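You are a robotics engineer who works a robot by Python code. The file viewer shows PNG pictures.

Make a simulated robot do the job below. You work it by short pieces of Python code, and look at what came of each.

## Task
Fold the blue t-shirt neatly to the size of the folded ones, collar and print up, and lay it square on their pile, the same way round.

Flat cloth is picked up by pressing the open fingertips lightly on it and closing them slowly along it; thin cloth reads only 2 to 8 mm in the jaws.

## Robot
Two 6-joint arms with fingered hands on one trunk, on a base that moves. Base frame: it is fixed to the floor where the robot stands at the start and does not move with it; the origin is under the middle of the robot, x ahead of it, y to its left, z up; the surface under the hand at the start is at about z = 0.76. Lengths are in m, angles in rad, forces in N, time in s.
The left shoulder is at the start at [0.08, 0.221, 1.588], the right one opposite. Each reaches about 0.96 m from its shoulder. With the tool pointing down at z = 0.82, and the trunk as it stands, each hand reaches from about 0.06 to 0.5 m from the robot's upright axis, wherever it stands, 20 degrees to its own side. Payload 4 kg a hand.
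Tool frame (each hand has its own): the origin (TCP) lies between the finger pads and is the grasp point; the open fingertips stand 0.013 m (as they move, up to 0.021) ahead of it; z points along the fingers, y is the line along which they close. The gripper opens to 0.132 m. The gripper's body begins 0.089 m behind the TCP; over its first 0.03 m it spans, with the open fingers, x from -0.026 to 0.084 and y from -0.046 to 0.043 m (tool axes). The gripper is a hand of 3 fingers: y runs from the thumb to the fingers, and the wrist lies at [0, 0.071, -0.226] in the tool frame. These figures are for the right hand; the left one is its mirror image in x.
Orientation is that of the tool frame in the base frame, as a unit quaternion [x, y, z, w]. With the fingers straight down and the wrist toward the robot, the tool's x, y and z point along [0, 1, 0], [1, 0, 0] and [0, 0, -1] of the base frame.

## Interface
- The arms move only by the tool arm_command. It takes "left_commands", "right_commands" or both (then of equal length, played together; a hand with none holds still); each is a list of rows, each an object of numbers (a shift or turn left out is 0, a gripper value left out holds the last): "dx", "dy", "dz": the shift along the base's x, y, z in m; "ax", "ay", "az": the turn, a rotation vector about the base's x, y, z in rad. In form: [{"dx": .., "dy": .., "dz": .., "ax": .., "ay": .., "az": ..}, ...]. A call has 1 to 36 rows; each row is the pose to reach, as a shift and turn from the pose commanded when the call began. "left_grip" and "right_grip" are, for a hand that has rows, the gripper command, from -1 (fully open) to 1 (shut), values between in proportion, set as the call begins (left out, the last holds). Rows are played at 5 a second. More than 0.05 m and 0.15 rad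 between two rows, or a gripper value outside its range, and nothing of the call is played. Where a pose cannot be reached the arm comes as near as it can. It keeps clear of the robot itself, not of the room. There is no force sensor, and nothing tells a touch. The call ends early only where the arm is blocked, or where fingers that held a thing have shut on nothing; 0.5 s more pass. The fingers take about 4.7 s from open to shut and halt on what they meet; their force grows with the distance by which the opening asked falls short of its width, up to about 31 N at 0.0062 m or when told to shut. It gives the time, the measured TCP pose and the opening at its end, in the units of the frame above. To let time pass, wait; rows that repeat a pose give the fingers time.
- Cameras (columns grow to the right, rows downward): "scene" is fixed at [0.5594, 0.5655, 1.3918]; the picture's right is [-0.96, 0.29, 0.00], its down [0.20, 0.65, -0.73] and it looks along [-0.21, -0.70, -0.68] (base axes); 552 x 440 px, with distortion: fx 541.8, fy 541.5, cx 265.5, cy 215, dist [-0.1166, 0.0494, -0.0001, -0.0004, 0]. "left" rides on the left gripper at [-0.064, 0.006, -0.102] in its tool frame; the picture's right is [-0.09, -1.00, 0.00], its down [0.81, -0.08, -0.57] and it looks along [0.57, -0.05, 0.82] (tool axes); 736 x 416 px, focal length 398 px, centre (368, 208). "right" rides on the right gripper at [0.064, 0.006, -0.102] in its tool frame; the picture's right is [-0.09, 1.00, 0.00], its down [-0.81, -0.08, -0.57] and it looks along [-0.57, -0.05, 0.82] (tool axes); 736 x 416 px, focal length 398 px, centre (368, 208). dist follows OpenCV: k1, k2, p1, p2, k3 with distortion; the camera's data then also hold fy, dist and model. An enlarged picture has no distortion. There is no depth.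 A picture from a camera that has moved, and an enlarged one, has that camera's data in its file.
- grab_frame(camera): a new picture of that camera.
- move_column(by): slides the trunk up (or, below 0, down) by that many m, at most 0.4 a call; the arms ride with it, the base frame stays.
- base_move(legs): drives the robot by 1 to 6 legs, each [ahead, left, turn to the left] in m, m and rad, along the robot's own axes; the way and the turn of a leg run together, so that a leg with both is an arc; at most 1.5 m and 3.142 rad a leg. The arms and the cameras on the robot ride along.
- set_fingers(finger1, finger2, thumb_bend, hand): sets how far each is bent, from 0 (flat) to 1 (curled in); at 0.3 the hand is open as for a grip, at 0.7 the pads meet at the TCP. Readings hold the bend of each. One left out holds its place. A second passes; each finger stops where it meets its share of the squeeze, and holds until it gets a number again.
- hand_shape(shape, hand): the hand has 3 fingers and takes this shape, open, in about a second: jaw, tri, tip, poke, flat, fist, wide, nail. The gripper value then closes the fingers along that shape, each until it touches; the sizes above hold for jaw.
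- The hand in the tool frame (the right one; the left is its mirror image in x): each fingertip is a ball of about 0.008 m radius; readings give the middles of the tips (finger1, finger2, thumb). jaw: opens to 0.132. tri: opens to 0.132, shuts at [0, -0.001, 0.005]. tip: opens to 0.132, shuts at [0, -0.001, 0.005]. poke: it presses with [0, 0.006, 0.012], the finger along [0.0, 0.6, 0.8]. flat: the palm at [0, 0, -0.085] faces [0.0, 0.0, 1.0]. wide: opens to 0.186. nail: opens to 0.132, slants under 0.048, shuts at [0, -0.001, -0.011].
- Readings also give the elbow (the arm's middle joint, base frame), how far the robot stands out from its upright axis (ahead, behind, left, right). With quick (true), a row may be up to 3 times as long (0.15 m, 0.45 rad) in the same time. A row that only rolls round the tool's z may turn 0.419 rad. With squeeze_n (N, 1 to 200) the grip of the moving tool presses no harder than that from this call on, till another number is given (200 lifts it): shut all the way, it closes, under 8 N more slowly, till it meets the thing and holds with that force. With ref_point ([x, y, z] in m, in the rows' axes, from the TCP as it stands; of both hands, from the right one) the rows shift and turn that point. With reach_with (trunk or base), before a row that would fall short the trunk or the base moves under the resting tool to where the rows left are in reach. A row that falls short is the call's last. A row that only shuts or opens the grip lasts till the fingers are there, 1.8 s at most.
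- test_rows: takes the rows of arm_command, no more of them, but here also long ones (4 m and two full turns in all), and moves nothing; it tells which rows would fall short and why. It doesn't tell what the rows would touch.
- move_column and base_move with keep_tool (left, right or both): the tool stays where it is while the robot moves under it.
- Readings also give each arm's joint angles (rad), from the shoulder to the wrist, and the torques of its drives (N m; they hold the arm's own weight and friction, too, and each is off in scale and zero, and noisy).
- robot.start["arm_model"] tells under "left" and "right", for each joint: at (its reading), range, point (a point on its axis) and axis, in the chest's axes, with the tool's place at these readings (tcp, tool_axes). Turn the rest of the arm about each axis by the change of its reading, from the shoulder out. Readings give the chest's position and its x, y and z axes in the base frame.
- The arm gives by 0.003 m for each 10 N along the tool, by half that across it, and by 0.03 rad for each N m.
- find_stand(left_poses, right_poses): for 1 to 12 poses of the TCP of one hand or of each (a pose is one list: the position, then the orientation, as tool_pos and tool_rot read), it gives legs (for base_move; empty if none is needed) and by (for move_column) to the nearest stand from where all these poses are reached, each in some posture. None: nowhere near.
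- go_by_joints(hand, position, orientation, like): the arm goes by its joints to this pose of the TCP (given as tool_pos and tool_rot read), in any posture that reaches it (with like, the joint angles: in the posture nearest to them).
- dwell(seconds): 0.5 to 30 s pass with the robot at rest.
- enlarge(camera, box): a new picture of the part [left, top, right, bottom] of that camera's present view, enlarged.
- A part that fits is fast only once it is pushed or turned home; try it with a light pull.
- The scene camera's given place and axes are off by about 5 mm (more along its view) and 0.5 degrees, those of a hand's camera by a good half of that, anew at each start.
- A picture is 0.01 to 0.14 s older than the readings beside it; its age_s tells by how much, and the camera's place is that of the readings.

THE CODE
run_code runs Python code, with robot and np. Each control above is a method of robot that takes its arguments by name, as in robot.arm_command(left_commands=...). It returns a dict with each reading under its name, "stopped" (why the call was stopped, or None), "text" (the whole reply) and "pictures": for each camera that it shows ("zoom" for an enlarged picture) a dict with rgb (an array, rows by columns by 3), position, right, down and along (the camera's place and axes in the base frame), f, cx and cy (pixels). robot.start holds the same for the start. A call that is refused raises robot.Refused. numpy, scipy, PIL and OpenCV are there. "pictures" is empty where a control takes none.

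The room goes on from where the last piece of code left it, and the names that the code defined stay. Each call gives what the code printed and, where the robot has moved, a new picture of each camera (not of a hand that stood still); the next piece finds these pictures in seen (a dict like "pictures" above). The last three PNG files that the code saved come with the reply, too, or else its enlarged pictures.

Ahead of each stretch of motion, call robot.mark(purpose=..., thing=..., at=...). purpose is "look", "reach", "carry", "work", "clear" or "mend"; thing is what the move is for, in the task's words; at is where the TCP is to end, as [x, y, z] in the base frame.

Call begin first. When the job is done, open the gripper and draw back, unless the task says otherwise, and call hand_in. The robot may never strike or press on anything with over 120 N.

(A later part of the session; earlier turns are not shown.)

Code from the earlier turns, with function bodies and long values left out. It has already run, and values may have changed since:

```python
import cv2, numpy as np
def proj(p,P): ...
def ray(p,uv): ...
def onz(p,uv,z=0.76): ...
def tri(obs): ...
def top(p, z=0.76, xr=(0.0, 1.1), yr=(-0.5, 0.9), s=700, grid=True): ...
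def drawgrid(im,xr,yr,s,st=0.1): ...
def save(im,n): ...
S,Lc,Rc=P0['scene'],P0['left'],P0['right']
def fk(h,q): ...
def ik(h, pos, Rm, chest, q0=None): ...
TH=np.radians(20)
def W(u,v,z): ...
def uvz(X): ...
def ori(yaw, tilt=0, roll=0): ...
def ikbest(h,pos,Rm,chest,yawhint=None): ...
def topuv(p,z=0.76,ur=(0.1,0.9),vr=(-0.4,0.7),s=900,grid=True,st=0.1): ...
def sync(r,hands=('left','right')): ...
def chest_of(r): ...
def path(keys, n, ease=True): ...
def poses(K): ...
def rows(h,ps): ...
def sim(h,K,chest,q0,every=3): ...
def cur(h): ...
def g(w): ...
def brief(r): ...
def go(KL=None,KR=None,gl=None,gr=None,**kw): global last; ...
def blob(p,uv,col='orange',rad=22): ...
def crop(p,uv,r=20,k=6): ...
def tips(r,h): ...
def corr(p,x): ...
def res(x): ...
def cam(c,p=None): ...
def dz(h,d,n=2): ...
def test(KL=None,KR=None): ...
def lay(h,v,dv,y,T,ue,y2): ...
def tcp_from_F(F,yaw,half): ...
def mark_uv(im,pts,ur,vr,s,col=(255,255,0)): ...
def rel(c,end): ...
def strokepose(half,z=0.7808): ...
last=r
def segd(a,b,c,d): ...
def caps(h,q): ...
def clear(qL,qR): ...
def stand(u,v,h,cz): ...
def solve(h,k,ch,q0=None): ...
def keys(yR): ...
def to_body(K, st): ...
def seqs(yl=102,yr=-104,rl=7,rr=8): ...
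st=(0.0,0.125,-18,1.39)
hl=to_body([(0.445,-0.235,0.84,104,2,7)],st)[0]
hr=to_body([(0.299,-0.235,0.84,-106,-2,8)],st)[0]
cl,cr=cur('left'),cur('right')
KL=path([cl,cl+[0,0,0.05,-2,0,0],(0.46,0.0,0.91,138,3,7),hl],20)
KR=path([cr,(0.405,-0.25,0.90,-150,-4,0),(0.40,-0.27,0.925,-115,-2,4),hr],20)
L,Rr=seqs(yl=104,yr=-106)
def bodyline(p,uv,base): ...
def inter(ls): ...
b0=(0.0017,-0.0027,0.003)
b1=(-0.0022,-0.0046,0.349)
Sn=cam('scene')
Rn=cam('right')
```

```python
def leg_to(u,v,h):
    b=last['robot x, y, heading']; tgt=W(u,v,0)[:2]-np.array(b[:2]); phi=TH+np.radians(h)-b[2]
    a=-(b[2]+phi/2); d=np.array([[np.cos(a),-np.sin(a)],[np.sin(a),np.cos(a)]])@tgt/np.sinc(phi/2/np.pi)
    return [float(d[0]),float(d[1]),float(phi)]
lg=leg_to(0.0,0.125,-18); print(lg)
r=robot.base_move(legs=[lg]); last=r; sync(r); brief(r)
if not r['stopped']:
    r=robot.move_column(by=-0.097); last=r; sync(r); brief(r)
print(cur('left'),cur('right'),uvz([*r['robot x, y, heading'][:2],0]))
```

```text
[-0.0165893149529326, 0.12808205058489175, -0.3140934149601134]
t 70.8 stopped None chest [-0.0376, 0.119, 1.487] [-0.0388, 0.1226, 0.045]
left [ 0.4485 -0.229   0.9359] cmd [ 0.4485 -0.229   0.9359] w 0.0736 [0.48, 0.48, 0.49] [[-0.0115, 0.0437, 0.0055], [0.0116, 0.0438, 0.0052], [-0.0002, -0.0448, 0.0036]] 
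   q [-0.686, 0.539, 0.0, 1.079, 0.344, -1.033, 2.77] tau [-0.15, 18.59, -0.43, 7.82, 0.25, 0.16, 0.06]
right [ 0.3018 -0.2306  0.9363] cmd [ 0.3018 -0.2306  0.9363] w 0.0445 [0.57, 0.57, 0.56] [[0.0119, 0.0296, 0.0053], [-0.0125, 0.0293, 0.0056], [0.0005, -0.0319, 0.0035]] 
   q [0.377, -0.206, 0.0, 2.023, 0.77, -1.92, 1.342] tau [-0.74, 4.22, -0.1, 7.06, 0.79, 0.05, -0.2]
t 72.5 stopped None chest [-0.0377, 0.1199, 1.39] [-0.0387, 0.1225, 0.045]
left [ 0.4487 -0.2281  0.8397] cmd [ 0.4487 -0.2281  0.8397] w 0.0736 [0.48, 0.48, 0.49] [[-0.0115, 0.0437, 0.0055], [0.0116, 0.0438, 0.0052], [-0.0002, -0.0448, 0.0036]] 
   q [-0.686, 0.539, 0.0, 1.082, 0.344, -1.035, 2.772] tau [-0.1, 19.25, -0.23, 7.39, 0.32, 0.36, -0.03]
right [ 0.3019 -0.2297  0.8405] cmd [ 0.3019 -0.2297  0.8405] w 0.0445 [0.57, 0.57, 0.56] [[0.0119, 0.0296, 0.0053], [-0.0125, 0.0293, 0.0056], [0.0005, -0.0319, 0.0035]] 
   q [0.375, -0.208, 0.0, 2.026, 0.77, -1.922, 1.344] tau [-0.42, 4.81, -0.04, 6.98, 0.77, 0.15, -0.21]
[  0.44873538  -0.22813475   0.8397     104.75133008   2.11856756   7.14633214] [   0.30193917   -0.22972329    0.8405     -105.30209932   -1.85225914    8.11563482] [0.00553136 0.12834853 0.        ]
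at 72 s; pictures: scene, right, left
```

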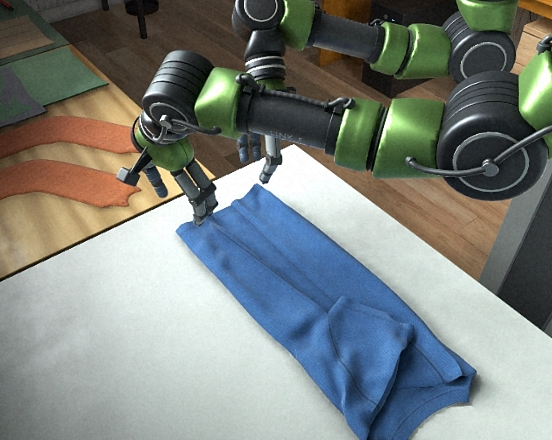

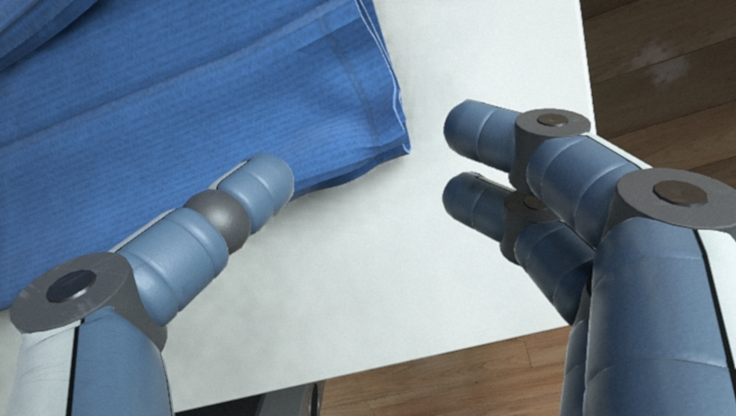

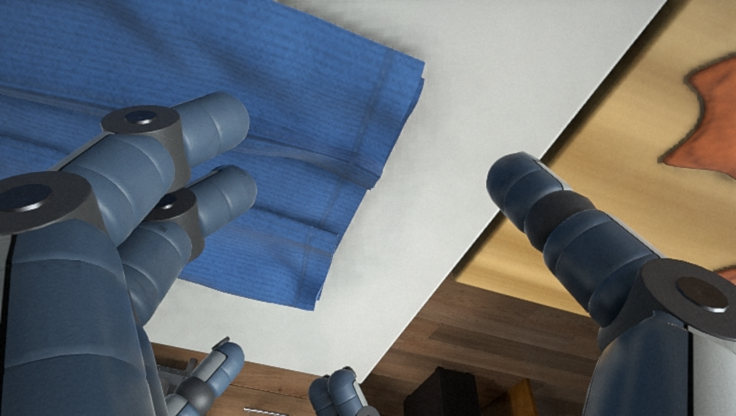

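```python
P11=dict(seen)
def ptips(h,k,half):
    p,Rm=W(*k[:3]),ori(*k[3:6]); sx=-1 if h=='left' else 1
    return [uvz(p+Rm@np.array(t)) for t in ((sx*.012,half,.005),(-sx*.012,half,.005),(0,-half-.001,.004))]
FL,yL=(0.434,-0.204),102      # fingers inside
TR,yR=(0.313,-0.202),-104     # thumb inside
a=tcp_from_F(FL,yL,0.0305); b=tcp_from_F(TR,yR,-0.0315)
kL=(a[0],a[1],0.774,yL,6,5); kR=(b[0],b[1],0.774,yR,-5,7)
print(np.round(ptips('left',kL,.0305),4),np.round(ptips('right',kR,.0305),4))
ur,vr=(0.22,0.52),(-0.33,-0.08)
A=mark_uv(topuv(cam('left'),0.768,ur,vr,2000,st=0.05),ptips('left',kL,.0305)+ptips('right',kR,.0305),ur,vr,2000)
B=mark_uv(topuv(cam('right'),0.768,ur,vr,2000,st=0.05),ptips('left',kL,.0305)+ptips('right',kR,.0305),ur,vr,2000)
save(np.hstack([A,B]),'a.png')
im=cv2.resize(seen['scene']['rgb'],None,fx=3,fy=3,interpolation=cv2.INTER_CUBIC)
for h in ('left','right'):
    for t in tips(last,h):
        uv=proj(cam('scene'),t); cv2.circle(im,(int(uv[0]*3+1),int(uv[1]*3+1)),15,(255,0,0),1)
save(im[350:800,300:950],'b.png')
```

```text
[[ 0.4455 -0.2012  0.7712]
 [ 0.4221 -0.2062  0.7733]
 [ 0.4461 -0.2642  0.7668]] [[ 0.3106 -0.2647  0.7679]
 [ 0.2875 -0.259   0.765 ]
 [ 0.3132 -0.2018  0.7728]]
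at 72 s; pictures: a.png, b.png
```

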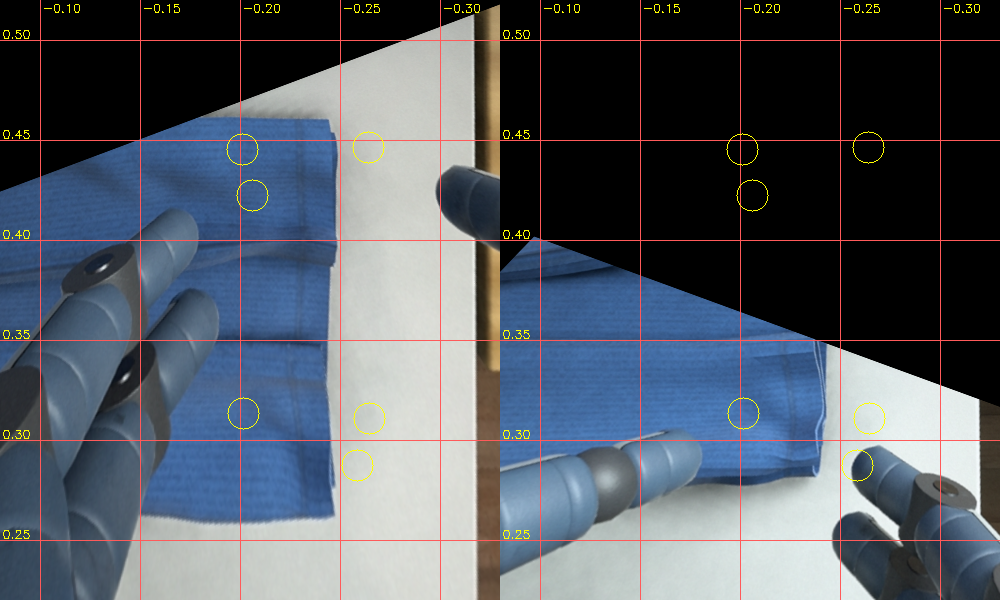

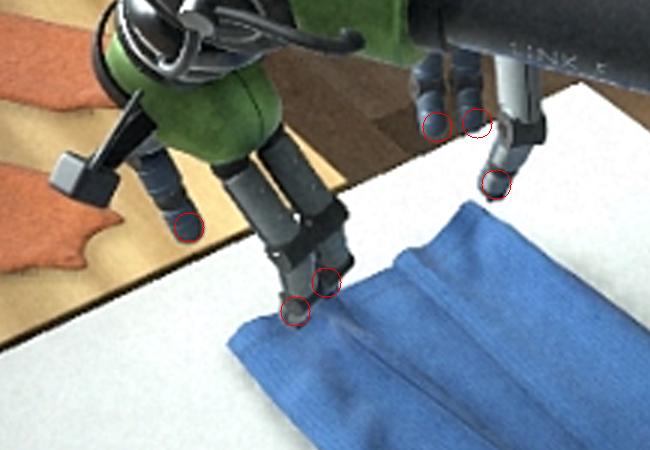

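```python
FL,yL=(0.433,-0.203),100; TR,yR=(0.313,-0.202),-101
a=tcp_from_F(FL,yL,0.0305); b=tcp_from_F(TR,yR,-0.0315)
a2=tcp_from_F(FL,yL,0.008); b2=tcp_from_F(TR,yR,-0.009)
kL=np.array((a[0],a[1],0.773,yL,4,5)); kR=np.array((b[0],b[1],0.7745,yR,-1.5,5))
KL=path([cur('left'),kL+[0,0,0.025,0,0,0],kL],11); KR=path([cur('right'),kR+[0,0,0.025,0,0,0],kR],11)
KL2=path([kL,(a2[0],a2[1],0.774,yL,4,5)],9,ease=False); KR2=path([kR,(b2[0],b2[1],0.7745,yR,-1.5,5)],9,ease=False)
t=test(np.vstack([KL,KL2]),np.vstack([KR,KR2]))
if 'every row is in reach' in t:
    robot.mark(purpose='reach',thing='blue t-shirt hem',at=W(*kL[:3]).tolist())
    r=go(KL,KR,g(0.045),None)
    if not r['stopped'] and abs(r['left_width']-0.045)<0.006:
        robot.mark(purpose='work',thing='blue t-shirt hem',at=W(*KL2[-1,:3]).tolist())
        r=go(np.vstack([KL2,KL2[-1:]]),np.vstack([KR2,KR2[-1:]]),1,1)
```

```text
every row is in reach
t 75.2 stopped None chest [-0.0393, 0.1206, 1.3903] [-0.0387, 0.1225, 0.045]
left [ 0.4384 -0.2342  0.7768] cmd [ 0.4383 -0.233   0.773 ] w 0.0445 [0.56, 0.56, 0.57] [[-0.0119, 0.0316, 0.0052], [0.0122, 0.0306, 0.0047], [-0.0005, -0.03, 0.0044]] 
   q [-0.717, 0.613, 0.0, 0.777, 0.384, -0.848, 2.62] tau [0.04, 14.26, -0.1, 4.85, 0.25, 0.1, -0.08]
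right [ 0.3071 -0.2333  0.7764] cmd [ 0.307  -0.2329  0.7745] w 0.0448 [0.57, 0.57, 0.56] [[0.0119, 0.0296, 0.0053], [-0.0125, 0.0293, 0.0056], [0.0005, -0.0307, 0.0033]] 
   q [0.353, -0.154, 0.0, 1.794, 0.707, -1.857, 1.211] tau [-0.67, 4.14, -0.17, 4.3, 0.33, -0.11, -0.14]
t 77.9 stopped None chest [-0.0398, 0.1204, 1.3902] [-0.0387, 0.1225, 0.045]
left [ 0.4344 -0.2122  0.7777] cmd [ 0.4344 -0.2109  0.774 ] w 0.0 [0.71, 0.71, 0.7] [[-0.0126, 0.0058, 0.0048], [0.012, 0.0037, 0.0064], [0.0001, -0.0117, 0.0052]] 
   q [-0.703, 0.524, 0.0, 0.93, 0.374, -0.916, 2.632] tau [-0.44, 13.93, -0.02, 4.19, 0.07, 0.08, -0.05]
right [ 0.3116 -0.2119  0.7771] cmd [ 0.3113 -0.2108  0.7745] w 0.0 [0.71, 0.71, 0.68] [[0.0119, 0.003, 0.0062], [-0.0118, 0.0055, 0.0054], [0.0004, -0.0121, 0.0039]] 
   q [0.29, -0.178, 0.0, 1.819, 0.716, -1.813, 1.258] tau [-1.19, 2.52, -0.3, 3.05, 0.47, -0.28, -0.01]
at 78 s; pictures: scene, right, left
```

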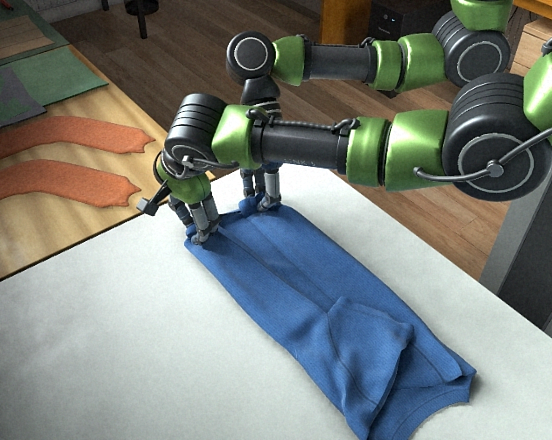

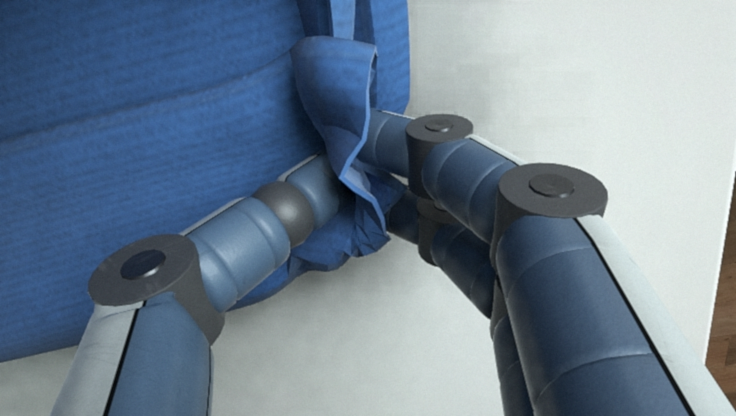

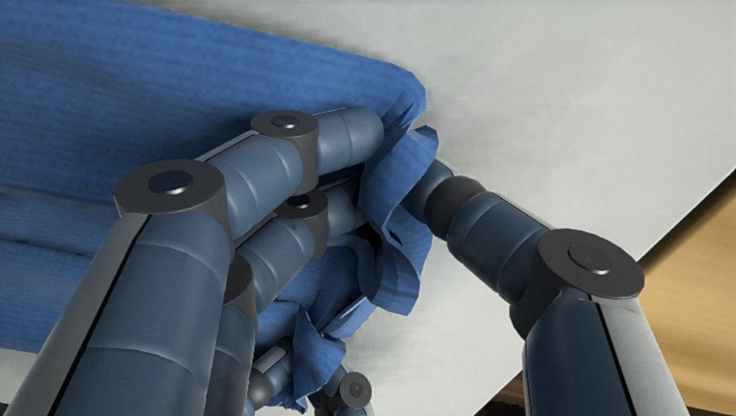

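```python
robot.mark(purpose='work',thing='blue t-shirt',at=W(0.434,0.19,0.81).tolist())
KL=path([cur('left'),(0.4344,-0.195,0.805,99,3,5),(0.4344,-0.13,0.872,96,0,5)],9)
KR=path([cur('right'),(0.311,-0.195,0.805,-100,-1,7),(0.310,-0.13,0.872,-96,0,12)],9)
t=test(KL,KR)
if 'every row is in reach' in t: r=go(KL,KR)
```

```text
every row is in reach
t 81.3 stopped None chest [-0.0384, 0.1205, 1.3901] [-0.0387, 0.1225, 0.045]
left [ 0.4342 -0.1312  0.8719] cmd [ 0.4344 -0.13    0.872 ] w 0.0 [0.71, 0.72, 0.71] [[-0.0122, 0.0058, 0.0038], [0.0116, 0.0027, 0.005], [0.0004, -0.0091, 0.004]] 
   q [-0.593, 0.279, 0.0, 1.571, 0.435, -1.293, 2.599] tau [-0.2, 13.74, 0.01, 7.42, 0.34, 0.31, 0.02]
right [ 0.3097 -0.1304  0.8708] cmd [ 0.31  -0.13   0.872] w 0.0 [0.73, 0.72, 0.68] [[0.0116, 0.0009, 0.0054], [-0.0119, 0.0031, 0.0047], [-0.0001, -0.0097, 0.0034]] 
   q [0.051, -0.319, 0.0, 2.204, 0.749, -1.806, 1.463] tau [-0.28, 2.58, 0.25, 6.45, 0.73, 0.11, -0.23]
at 81 s; pictures: scene, right, left
```

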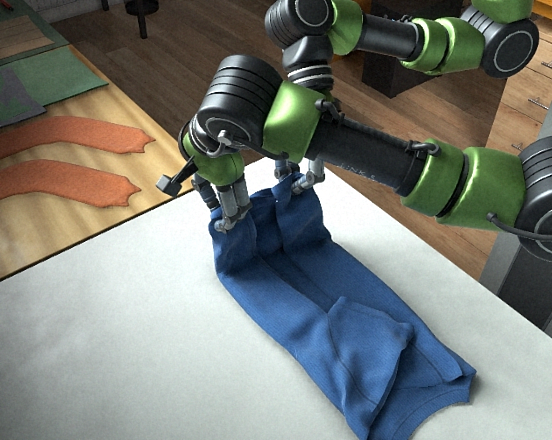

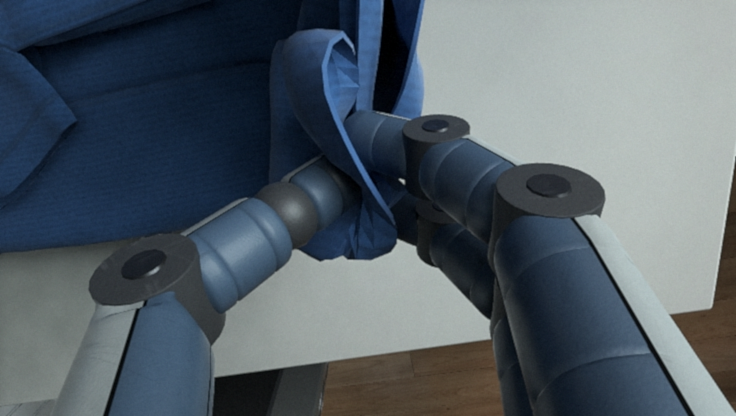

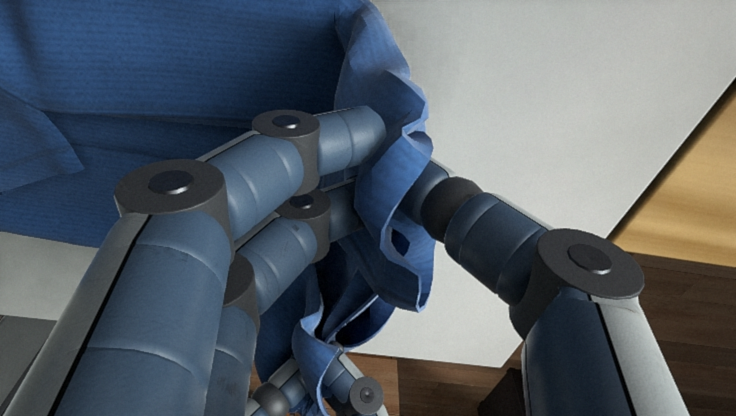

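```python
KL=path([cur('left'),(0.434,-0.06,0.94,93,-2,5),(0.4335,-0.005,0.965,91,-4,5),(0.433,0.05,0.94,90,-6,5),(0.432,0.12,0.872,90,-9,5),(0.4315,0.178,0.815,90,-12,5)],20)
KR=path([cur('right'),(0.309,-0.06,0.94,-93,2,17),(0.3085,-0.005,0.965,-91,4,19),(0.308,0.05,0.94,-90,6,18),(0.307,0.12,0.872,-90,9,15),(0.3065,0.178,0.815,-90,12,12)],20)
t=test(KL,KR)
if 'every row is in reach' in t:
    r=go(KL,KR)
    save(topuv(cam('scene',robot.grab_frame(camera='scene')['pictures']['scene']),0.775,(0.2,0.6),(-0.15,0.3),1800,st=0.05),'a.png')
```

```text
every row is in reach
t 86.5 stopped None chest [-0.0393, 0.1222, 1.3901] [-0.0387, 0.1225, 0.045]
left [0.4314 0.178  0.8145] cmd [0.4315 0.178  0.815 ] w 0.0 [0.71, 0.72, 0.71] [[-0.0113, 0.0051, 0.004], [0.0116, 0.0027, 0.005], [0.0004, -0.0091, 0.004]] 
   q [0.225, -0.206, 0.0, 1.904, 0.908, -1.644, 1.787] tau [-0.1, 5.43, -0.08, 7.09, 0.76, -0.05, 0.09]
right [0.3065 0.1774 0.8139] cmd [0.3065 0.178  0.815 ] w 0.0 [0.73, 0.72, 0.68] [[0.0116, 0.0009, 0.0054], [-0.0119, 0.0031, 0.0047], [-0.0001, -0.0097, 0.0034]] 
   q [-1.122, -0.065, 0.0, 1.836, 0.195, -1.279, 2.33] tau [-0.28, 7.63, -0.07, 8.01, 0.38, 0.47, -0.31]
at 86 s; pictures: scene, right, left, a.png
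```

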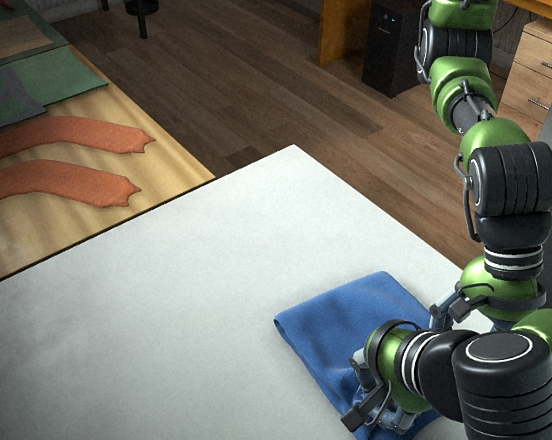

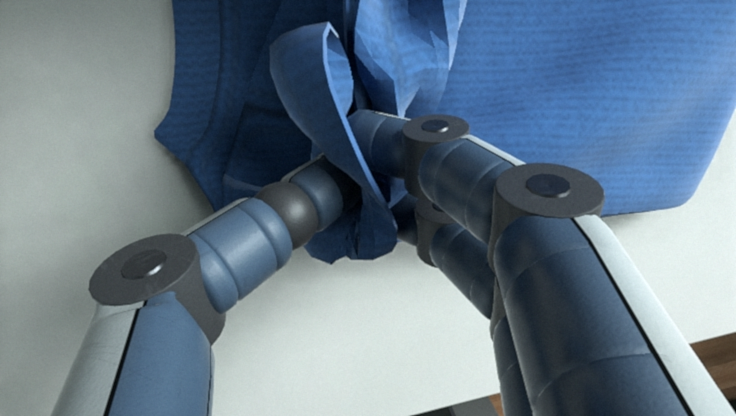

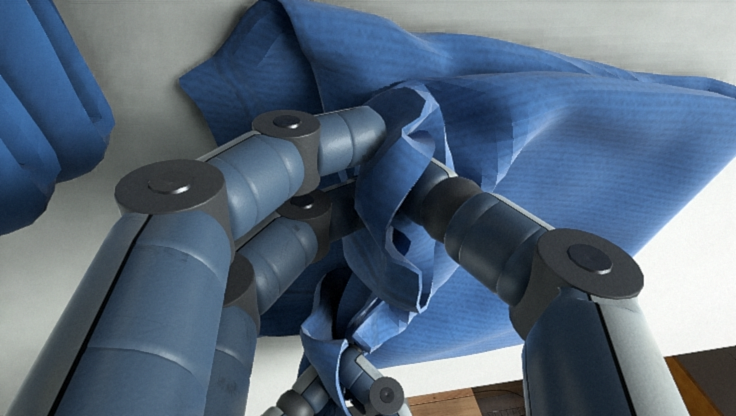

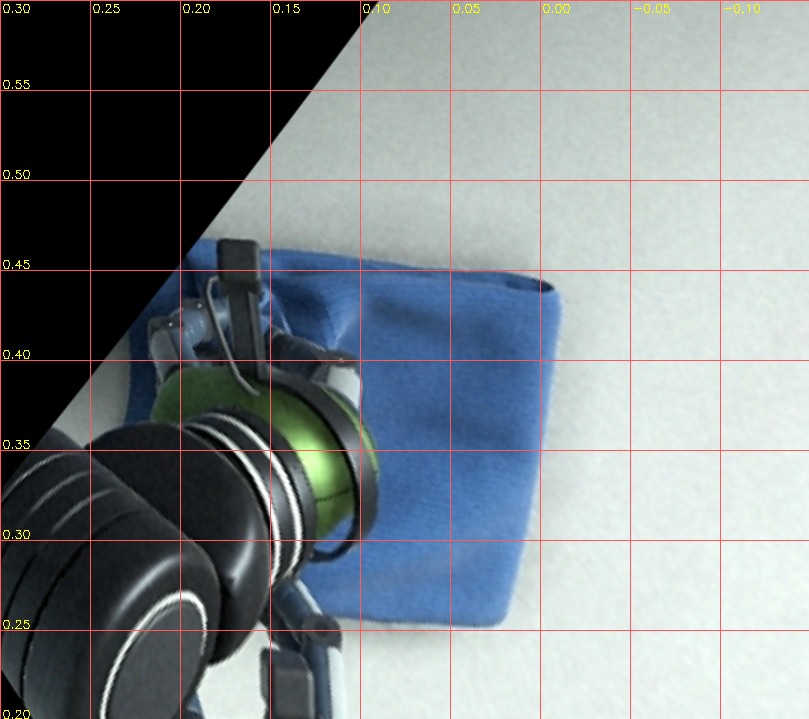

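```python
P12=dict(seen)
ur,vr=(0.2,0.52),(-0.06,0.32)
save(np.hstack([topuv(cam('left'),0.768,ur,vr,1700,st=0.05),topuv(cam('right'),0.768,ur,vr,1700,st=0.05)]),'a.png')
z=robot.enlarge(camera='scene',box=[255,255,475,440])['pictures']['zoom']; save(z['rgb'],'b.png')
for n,c,uv,zz_ in [('collar far tip','left',(179,80),0.766),('far shoulder','left',(262,0),0.768),('collar near tip','right',(154,133),0.768),('near shoulder','right',(215,208),0.768),('fold near','right',(690,203),0.772),('fold near','scene',(386,271),0.775),('fold far','scene',(274,319),0.772)]:
    print(n,uvz(onz(cam(c),uv,zz_)).round(3))
X,e=tri([(cam('right'),(690,203)),(cam('scene'),(386,271))]);print(uvz(X),e)
```

```text
collar far tip [0.438 0.237 0.766]
far shoulder [0.466 0.208 0.768]
collar near tip [0.324 0.247 0.768]
near shoulder [0.292 0.234 0.768]
fold near [0.251 0.016 0.772]
fold near [0.251 0.025 0.775]
fold far [ 0.439 -0.009  0.772]
[0.25826534 0.02997411 0.78390503] [array([0.1, 0.3]), array([-0. ,  0.1])]
at 86 s; pictures: a.png, b.png
```

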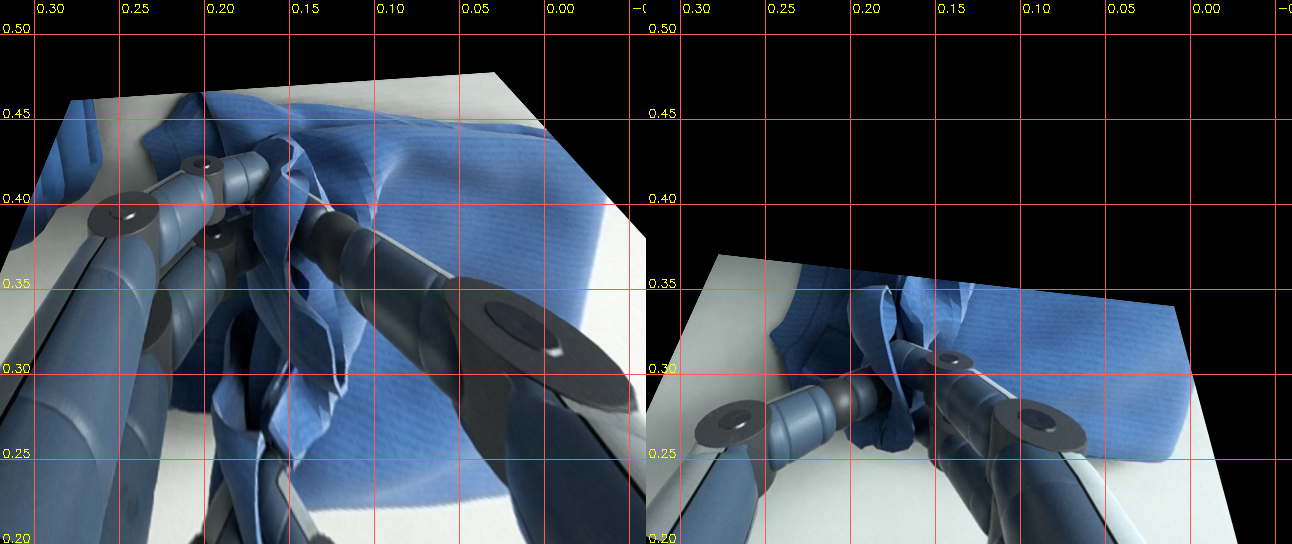

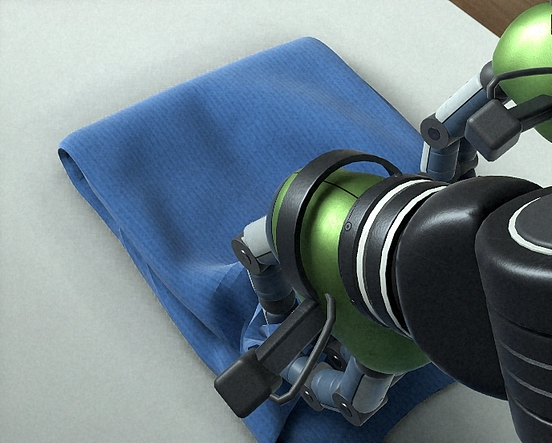

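```python
z=robot.enlarge(camera='scene',box=[268,262,398,340])['pictures']['zoom']; save(z['rgb'],'a.png')
z=robot.enlarge(camera='left',box=[280,40,600,416])['pictures']['zoom']; save(z['rgb'],'b.png')
z=robot.enlarge(camera='right',box=[140,0,560,280])['pictures']['zoom']; save(z['rgb'],'c.png')
```

```text
at 86 s; pictures: a.png, b.png, c.png
```

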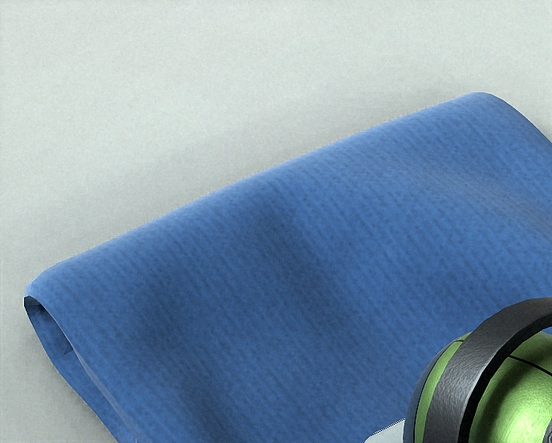

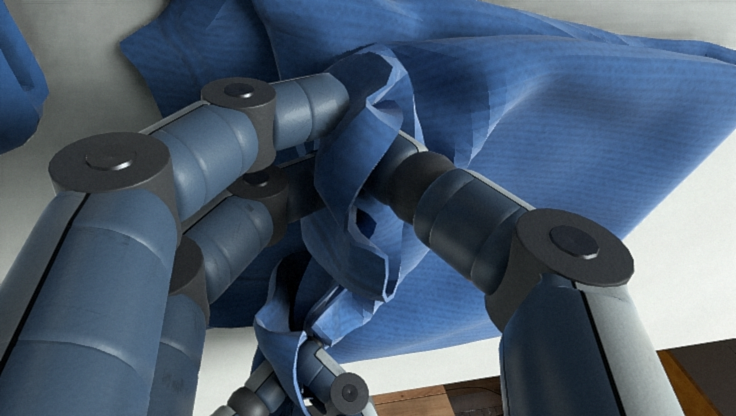

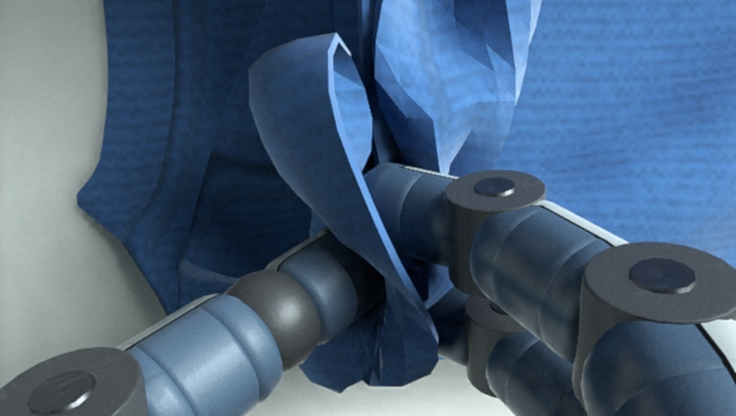

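```python
KL=path([cur('left'),(0.4385,0.181,0.799,83,-14,5)],5)
KR=path([cur('right'),(0.314,0.194,0.799,-97,16,10)],5)
t=test(KL,KR)
if 'every row is in reach' in t:
    r=go(KL,KR)
```

```text
every row is in reach
t 88.0 stopped None chest [-0.0392, 0.1223, 1.3901] [-0.0387, 0.1225, 0.045]
left [0.4379 0.1806 0.7988] cmd [0.4385 0.181  0.799 ] w 0.0 [0.71, 0.72, 0.71] [[-0.0113, 0.0051, 0.004], [0.0121, 0.0016, 0.0047], [0.0004, -0.0091, 0.004]] 
   q [0.253, -0.152, 0.0, 1.796, 0.948, -1.723, 1.658] tau [0.3, 5.42, 0.02, 7.54, 0.75, -0.09, -0.07]
right [0.3135 0.1932 0.7987] cmd [0.314 0.194 0.799] w 0.0 [0.73, 0.72, 0.68] [[0.0116, 0.0009, 0.0054], [-0.0121, 0.0038, 0.0041], [-0.0001, -0.0097, 0.0034]] 
   q [-1.161, 0.033, 0.0, 1.693, 0.098, -1.285, 2.512] tau [-0.51, 9.75, -0.21, 7.68, 0.36, 0.54, -0.22]
at 88 s; pictures: scene, right, left
```

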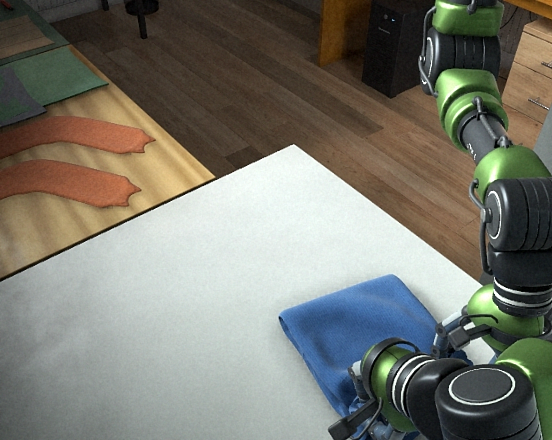

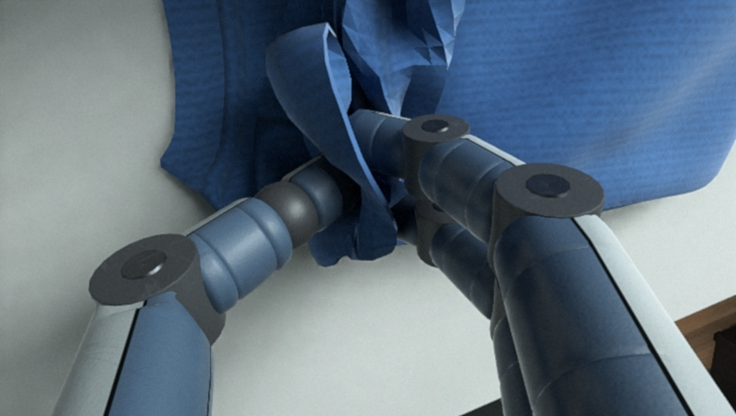

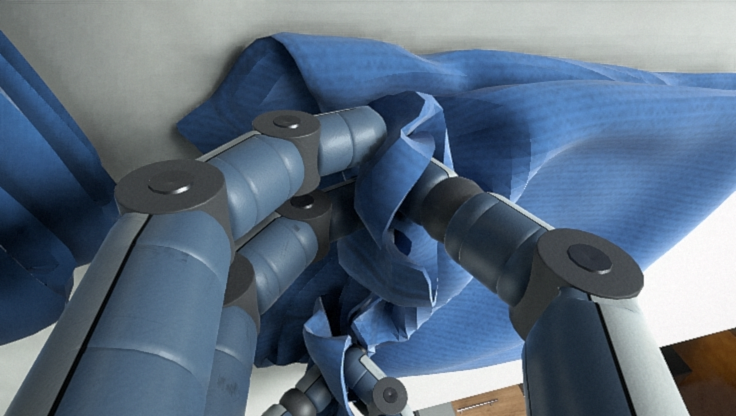

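```python
P13=dict(seen)
for n,c,uv,zz_ in [('collar far tip','left',(176,125),0.766),('far shoulder','left',(275,33),0.77),('collar near tip','right',(160,162),0.768),('near shoulder','right',(218,206),0.768),('fold near','scene',(394,275),0.782),('fold far','scene',(279,317),0.778)]:
    print(n,uvz(onz(cam(c),uv,zz_)).round(3))
X,e=tri([(cam('right'),(700,188)),(cam('scene'),(394,275))]);print(uvz(X),e)
X,e=tri([(cam('left',P12['left']),(179,80)),(cam('left'),(176,125))]);print(uvz(X),e)
save(topuv(cam('scene'),0.778,(0.2,0.52),(-0.06,0.32),1700,st=0.05),'b.png')
save(np.hstack([topuv(cam('left'),0.768,ur,vr,1700,st=0.05),topuv(cam('right'),0.768,ur,vr,1700,st=0.05)]),'a.png')
```

```text
collar far tip [0.445 0.237 0.766]
far shoulder [0.471 0.202 0.77 ]
collar near tip [0.332 0.253 0.768]
near shoulder [0.311 0.243 0.768]
fold near [0.253 0.042 0.782]
fold far [ 0.434 -0.004  0.778]
[0.24380624 0.03646051 0.77157415] [array([-0.7, -1.8]), array([ 0.4, -0.4])]
[0.41801371 0.24911431 0.71717524] [array([-3.9, -2. ]), array([4.3, 1.4])]
at 88 s; pictures: b.png, a.png
```

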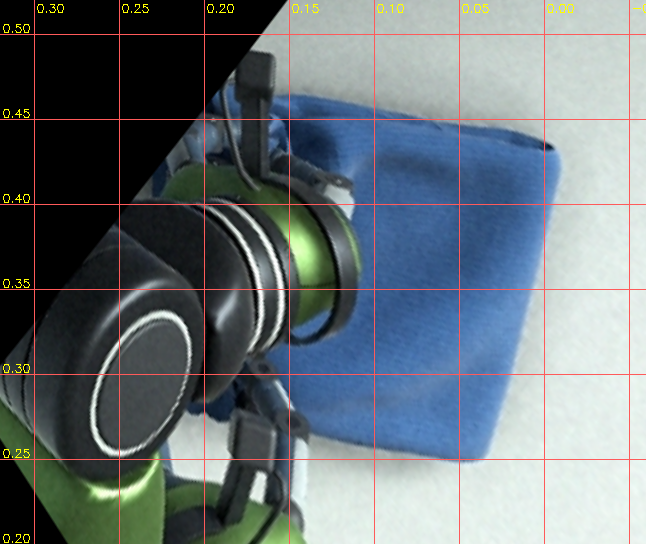

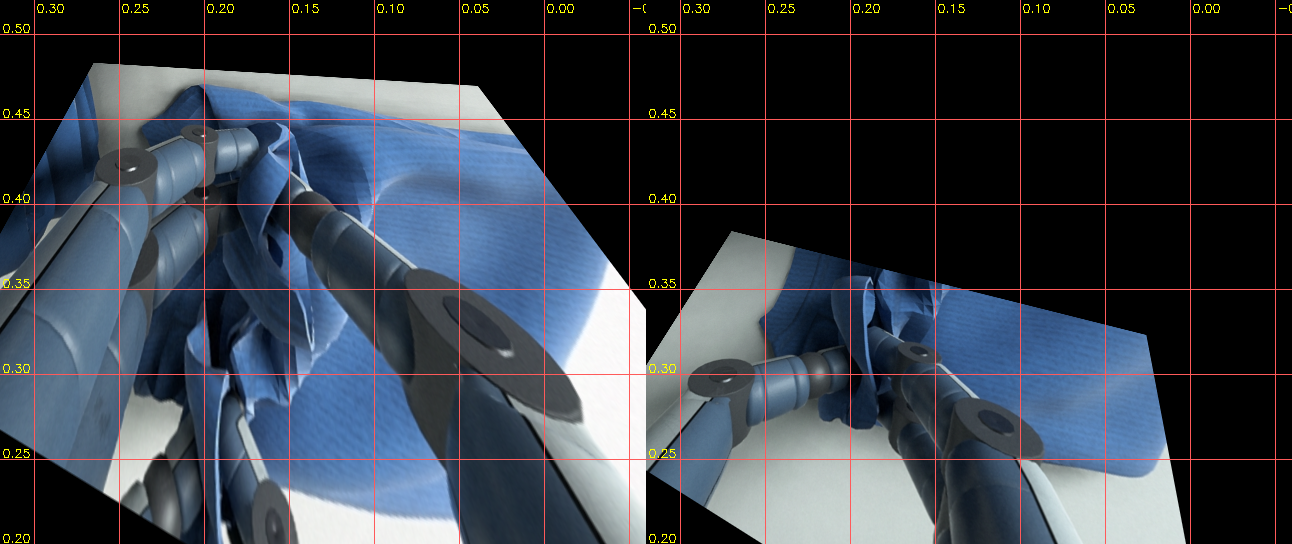

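```python
robot.mark(purpose='clear',thing='blue t-shirt hem',at=W(0.43,0.10,0.90).tolist())
r=robot.set_fingers(finger1=0.58,finger2=0.58,thumb_bend=0.64,hand='left'); last=r
r=robot.set_fingers(finger1=0.64,finger2=0.64,thumb_bend=0.56,hand='right'); last=r; brief(r)
cl,cr=cur('left'),cur('right')
KL=path([cl,cl+[0,0.004,0.035,0,2,0],(0.435,0.15,0.885,83,-4,5),(0.425,0.06,0.90,80,0,5)],14)
KR=path([cr,cr+[0,0.004,0.035,0,-2,0],(0.305,0.17,0.885,-99,4,10),(0.28,0.09,0.90,-102,0,8)],14)
t=test(KL,KR)
if 'every row is in reach' in t:
    r=go(KL,KR)
```

```text
t 90.1 stopped None chest [-0.0392, 0.1225, 1.3901] [-0.0387, 0.1225, 0.045]
left [0.438  0.1807 0.7987] cmd [0.4385 0.181  0.799 ] w 0.0339 [0.57, 0.57, 0.64] [[-0.0119, 0.0294, 0.0066], [0.012, 0.029, 0.0044], [0.0002, -0.0184, 0.0041]] 
   q [0.253, -0.152, 0.0, 1.796, 0.948, -1.723, 1.658] tau [-0.12, 5.75, -0.16, 6.72, 0.71, -0.13, -0.02]
right [0.3136 0.1934 0.798 ] cmd [0.314 0.194 0.799] w 0.0362 [0.64, 0.64, 0.56] [[0.0118, 0.0172, 0.0047], [-0.0122, 0.0176, 0.0053], [-0.0006, -0.032, 0.0046]] 
   q [-1.161, 0.033, 0.0, 1.691, 0.099, -1.283, 2.512] tau [-0.79, 9.36, -0.35, 7.23, 0.21, 0.29, -0.21]
every row is in reach
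t 93.8 stopped None chest [-0.0391, 0.1215, 1.3901] [-0.0387, 0.1225, 0.045]
left [0.4246 0.059  0.8996] cmd [0.425 0.06  0.9  ] w 0.0339 [0.57, 0.57, 0.64] [[-0.0119, 0.0294, 0.0066], [0.012, 0.029, 0.0044], [0.0002, -0.0184, 0.0041]] 
   q [-0.25, -0.002, 0.0, 2.007, 0.682, -1.733, 2.192] tau [-0.32, 8.04, 0.06, 6.87, 0.57, 0.16, -0.02]
right [0.2797 0.0891 0.8992] cmd [0.28 0.09 0.9 ] w 0.0365 [0.64, 0.64, 0.56] [[0.0114, 0.0177, 0.0043], [-0.0113, 0.018, 0.0062], [-0.0002, -0.0335, 0.0043]] 
   q [-0.848, -0.295, 0.0, 2.279, 0.412, -1.4, 2.325] tau [-1.24, 3.56, -0.44, 7.03, 0.4, 0.49, -0.07]
at 94 s; pictures: scene, right, left
```

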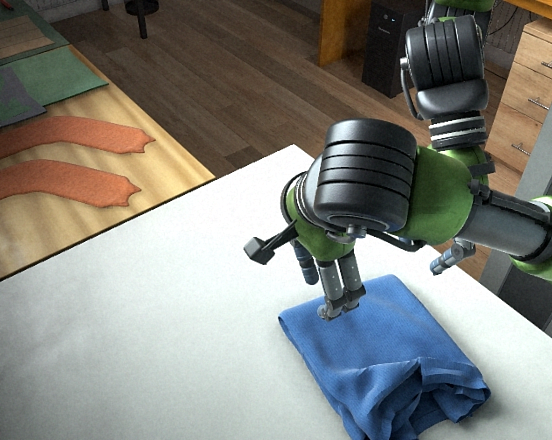

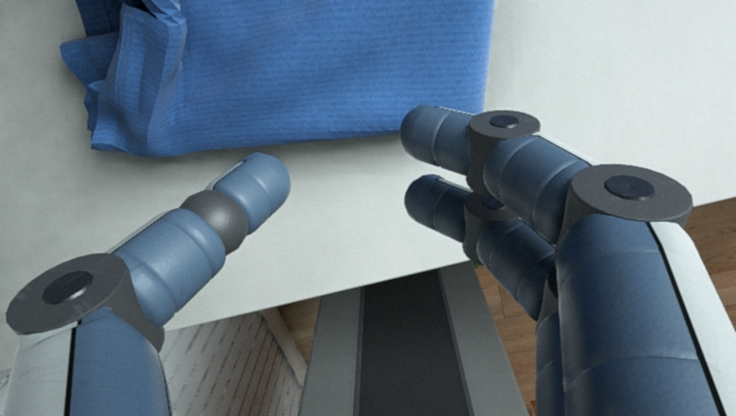

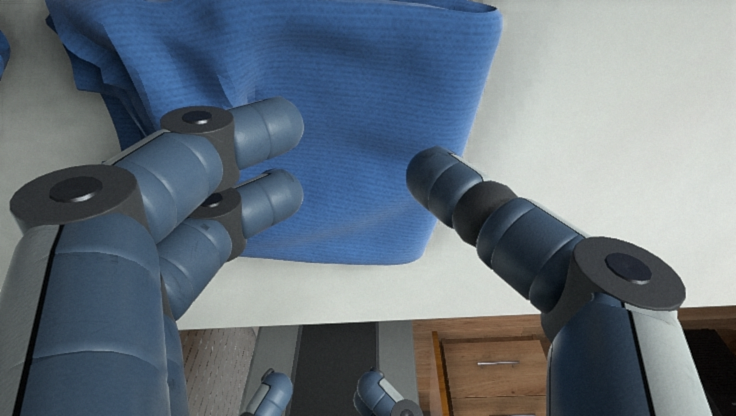

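```python
P14=dict(seen)
z=robot.enlarge(camera='scene',box=[320,320,500,440])['pictures']['zoom']; save(z['rgb'],'a.png'); zs=z
z=robot.enlarge(camera='right',box=[30,0,300,180])['pictures']['zoom']; save(z['rgb'],'c.png')
ur,vr=(0.2,0.52),(-0.06,0.29)
save(np.hstack([topuv(cam(c),0.778,ur,vr,1400,st=0.05) for c in ('scene','left','right')]),'b.png')
```

```text
at 94 s; pictures: a.png, c.png, b.png
```

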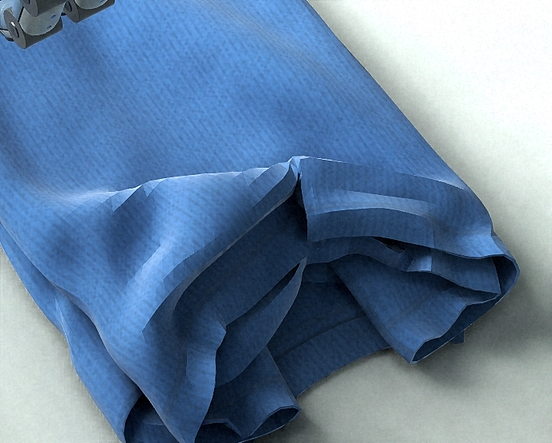

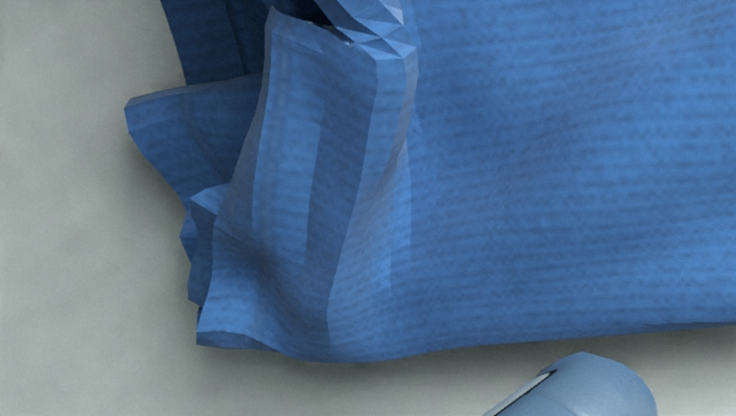

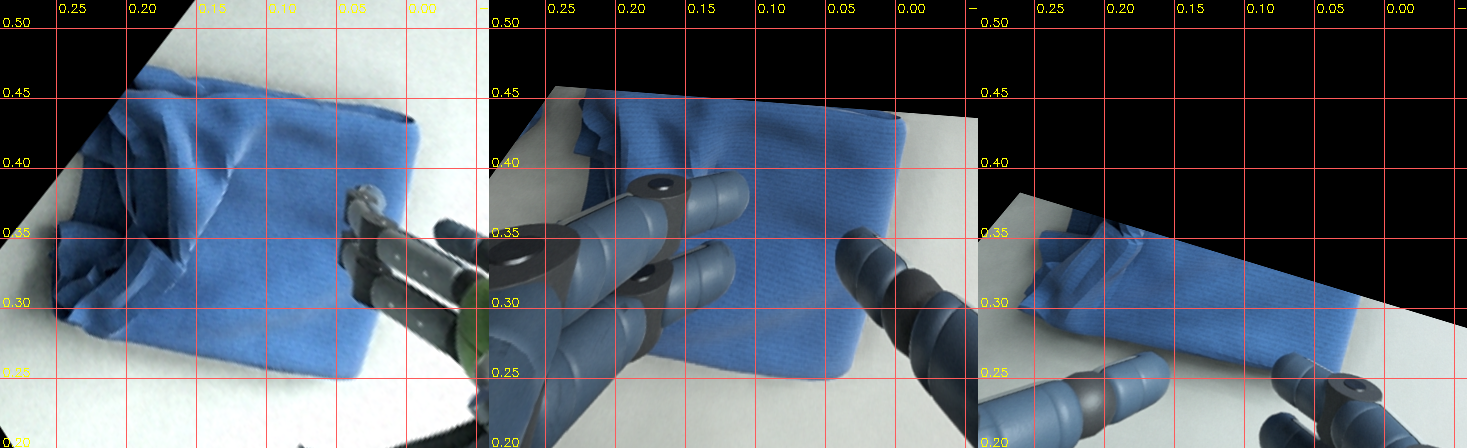

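```python
a=cam('scene',zs);b=cam('right',z)
for n,p,q in [('apex',(300,160),(385,58)),('hem pt',(307,240),(272,8)),('flap corner',(415,362),(125,105)),('fold corner',(519,275),(197,343)),('kink',(410,268),(190,195))]:
    X,e=tri([(a,p),(b,q)]); print(n,uvz(X).round(3),e)
X,e=tri([(cam('scene'),(279,317)),(cam('left'),(499,10))]); print('nose far',uvz(X).round(3),e)
X,e=tri([(cam('scene'),(394,275)),(cam('left'),(418,262))]); print('nose near',uvz(X).round(3),e)
X,e=tri([(a,(110,200)),(cam('left'),(240,72))]); print('pleat far',uvz(X).round(3),e)
ims=[np.hstack([topuv(cam(c),zz_,(0.25,0.5),(0.05,0.29),1500,st=0.05) for c in ('scene','left','right')]) for zz_ in (0.785,0.80)]
save(np.vstack(ims),'b.png')
```

```text
apex [0.343 0.168 0.804] [array([-0.9,  0.1]), array([-0.6,  1.7])]
hem pt [0.361 0.192 0.791] [array([1.2, 0.1]), array([ 0.8, -2.3])]
flap corner [0.356 0.249 0.771] [array([0.2, 0.1]), array([ 0.1, -0.3])]
fold corner [0.301 0.254 0.788] [array([ 1.3, -0.3]), array([ 0.4, -2.1])]
kink [0.335 0.228 0.793] [array([ 8.9, -1.6]), array([  4. , -15.4])]
nose far [ 0.434 -0.005  0.776] [array([-0.8,  0.1]), array([-1.4,  2.1])]
nose near [0.242 0.034 0.769] [array([ 0.1, -0.8]), array([-0.8, -1.2])]
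pleat far [0.416 0.129 0.791] [array([-4.3,  3.1]), array([-0. ,  4.5])]
at 94 s; pictures: b.png
```

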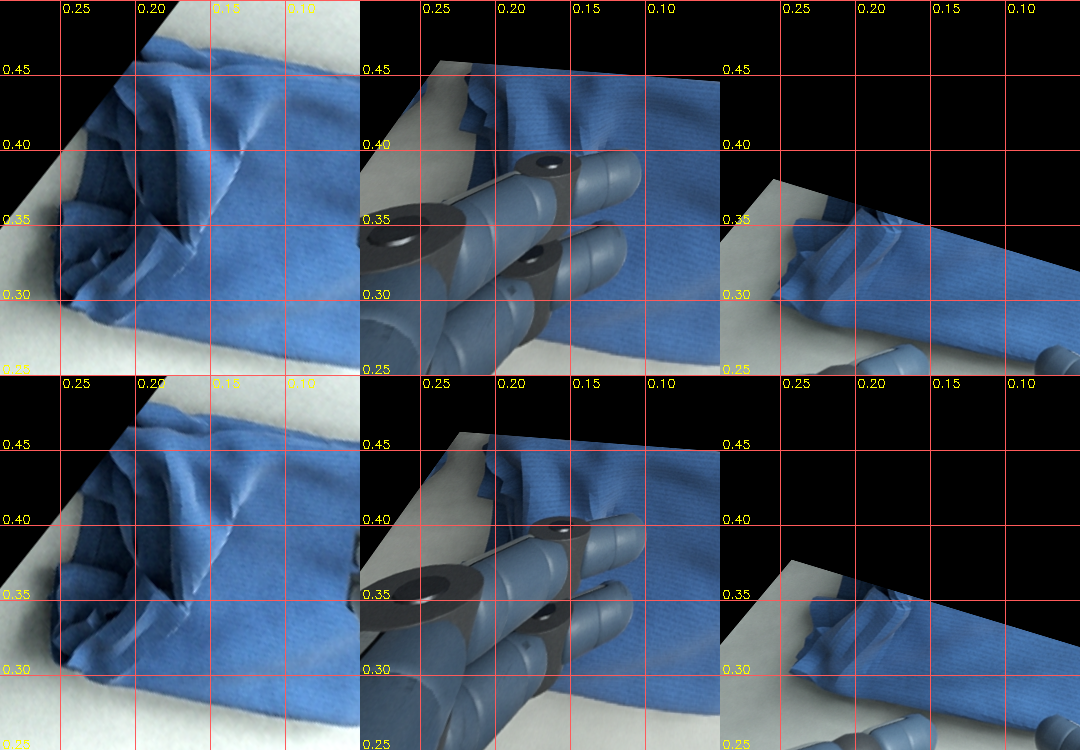

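```python
AX=np.array([np.sin(np.radians(12)),np.cos(np.radians(12))]); BX=np.array([AX[1],-AX[0]])
def ab(a,b): return a*AX+b*BX
for p in [(0.434,-0.005),(0.25,0.036),(0.343,0.168),(0.416,0.129),(0.356,0.249),(0.471,0.202),(0.297,0.24)]: print(p,np.round([np.array(p)@AX,np.array(p)@BX],3))
TRp=ab(0.087+0.036,0.269); yR=-102
b=tcp_from_F(TRp,yR,-0.0315); kR=np.array((b[0],b[1],0.776,yR,-1.5,6))
def sweep(a,bb,zb,tilt=-14,yaw=78,half=0.029):
    # pose that puts the bottoms of the two fingertips at (a,b,zb)
    Rm=ori(yaw,tilt,0); p=W(*ab(a,bb),zb+0.0085)-Rm@np.array([0,half,0.0055]); return np.r_[uvz(p),yaw,tilt,0]
s0=sweep(0.188,0.327,0.777); s1=sweep(0.25,0.325,0.776); s2=sweep(0.305,0.324,0.774); s3=sweep(0.32,0.324,0.80)
print(s0,s2)
KL=path([cur('left'),s0+[0.01,-0.005,0.06,0,4,2],s0+[0,-0.004,0.02,0,0,0],s0],13)
KR=path([cur('right'),kR+[0,0.003,0.05,0,0,3],kR+[0,0,0.02,0,0,1],kR],13)
KS=path([s0,s1,s2,s3+[0,0,0.0,0,0,0],s3+[0.005,-0.01,0.04,0,3,0]],18)
t=test(np.vstack([KL,KS]),np.vstack([KR,np.repeat(KR[-1:],len(KS),0)]))
ch=chest_of(last)
for k in (KL[6],KL[-1],KS[8]):
    qL,eL=solve('left',k,ch);qR,eR=solve('right',kR,ch); print(clear(qL,qR),eL,eR)
```

```text
(0.434, -0.005) [0.085 0.426]
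(0.25, 0.036) [0.087 0.237]
(0.343, 0.168) [0.236 0.301]
(0.416, 0.129) [0.213 0.38 ]
(0.356, 0.249) [0.318 0.296]
(0.471, 0.202) [0.296 0.419]
(0.297, 0.24) [0.297 0.241]
[  0.35336797   0.08968244   0.79785236  78.         -14.           0.        ] [  0.37475919   0.20474944   0.79485236  78.         -14.           0.        ]
every row is in reach
(np.float64(0.028506958288298904), np.float64(0.05298420065420708)) 2.404452930643958e-11 3.6791592496557846e-09
(np.float64(0.030716375873874463), np.float64(0.05107281462161228)) 1.573292547361271e-09 3.6791592496557846e-09
(np.float64(0.11620484062476309), np.float64(0.021811065153198188)) 3.971101556623657e-08 3.6791592496557846e-09
at 94 s; pictures: scene
```

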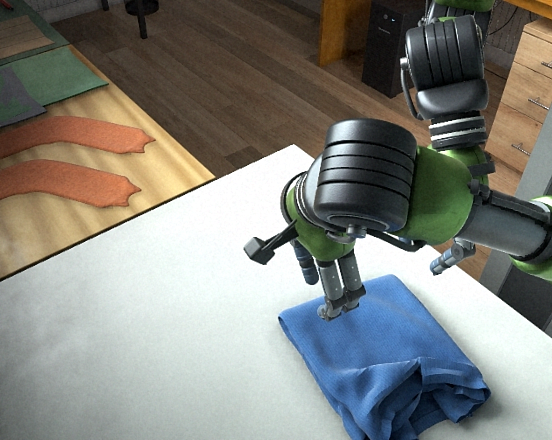

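```python
s0=sweep(0.183,0.327,0.7765,-9); s1=sweep(0.245,0.325,0.776,-8); s2=sweep(0.298,0.323,0.7745,-6); s3=sweep(0.306,0.323,0.795,-4)
KL=path([cur('left'),s0+[0.01,-0.005,0.06,0,3,2],s0+[0,-0.004,0.02,0,0,0],s0],12)
KR=path([cur('right'),kR+[0,0.003,0.05,0,0,3],kR+[0,0,0.02,0,0,1],kR],12)
KS=path([s0,s1,s2,s3,s3+[0.012,-0.03,0.055,0,3,2]],20)
t=test(np.vstack([KL,KS]),np.vstack([KR,np.repeat(KR[-1:],len(KS),0)]))
if 'every row is in reach' in t:
    robot.mark(purpose='reach',thing='blue t-shirt hem',at=W(*s0[:3]).tolist())
    r=go(KL,KR,None,g(0.045))
```

```text
every row is in reach
t 97.4 stopped None chest [-0.0403, 0.1212, 1.3901] [-0.0387, 0.1225, 0.045]
left [0.3515 0.0836 0.7946] cmd [0.3521 0.0838 0.795 ] w 0.0339 [0.57, 0.57, 0.64] [[-0.0119, 0.0294, 0.0066], [0.012, 0.029, 0.0044], [0.0002, -0.0184, 0.0041]] 
   q [-0.215, -0.319, 0.0, 1.955, 0.82, -1.386, 1.824] tau [0.34, 3.52, 0.11, 7.61, 0.72, -0.08, -0.11]
right [0.2817 0.0331 0.7788] cmd [0.2821 0.0336 0.776 ] w 0.0445 [0.56, 0.57, 0.56] [[0.0121, 0.0298, 0.005], [-0.0123, 0.0298, 0.0055], [-0.0003, -0.0311, 0.0045]] 
   q [-0.592, -0.384, 0.0, 1.986, 0.63, -1.194, 1.915] tau [-0.07, -0.24, -0.33, 4.04, -0.09, -0.01, -0.22]
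at 97 s; pictures: scene, right, left
```

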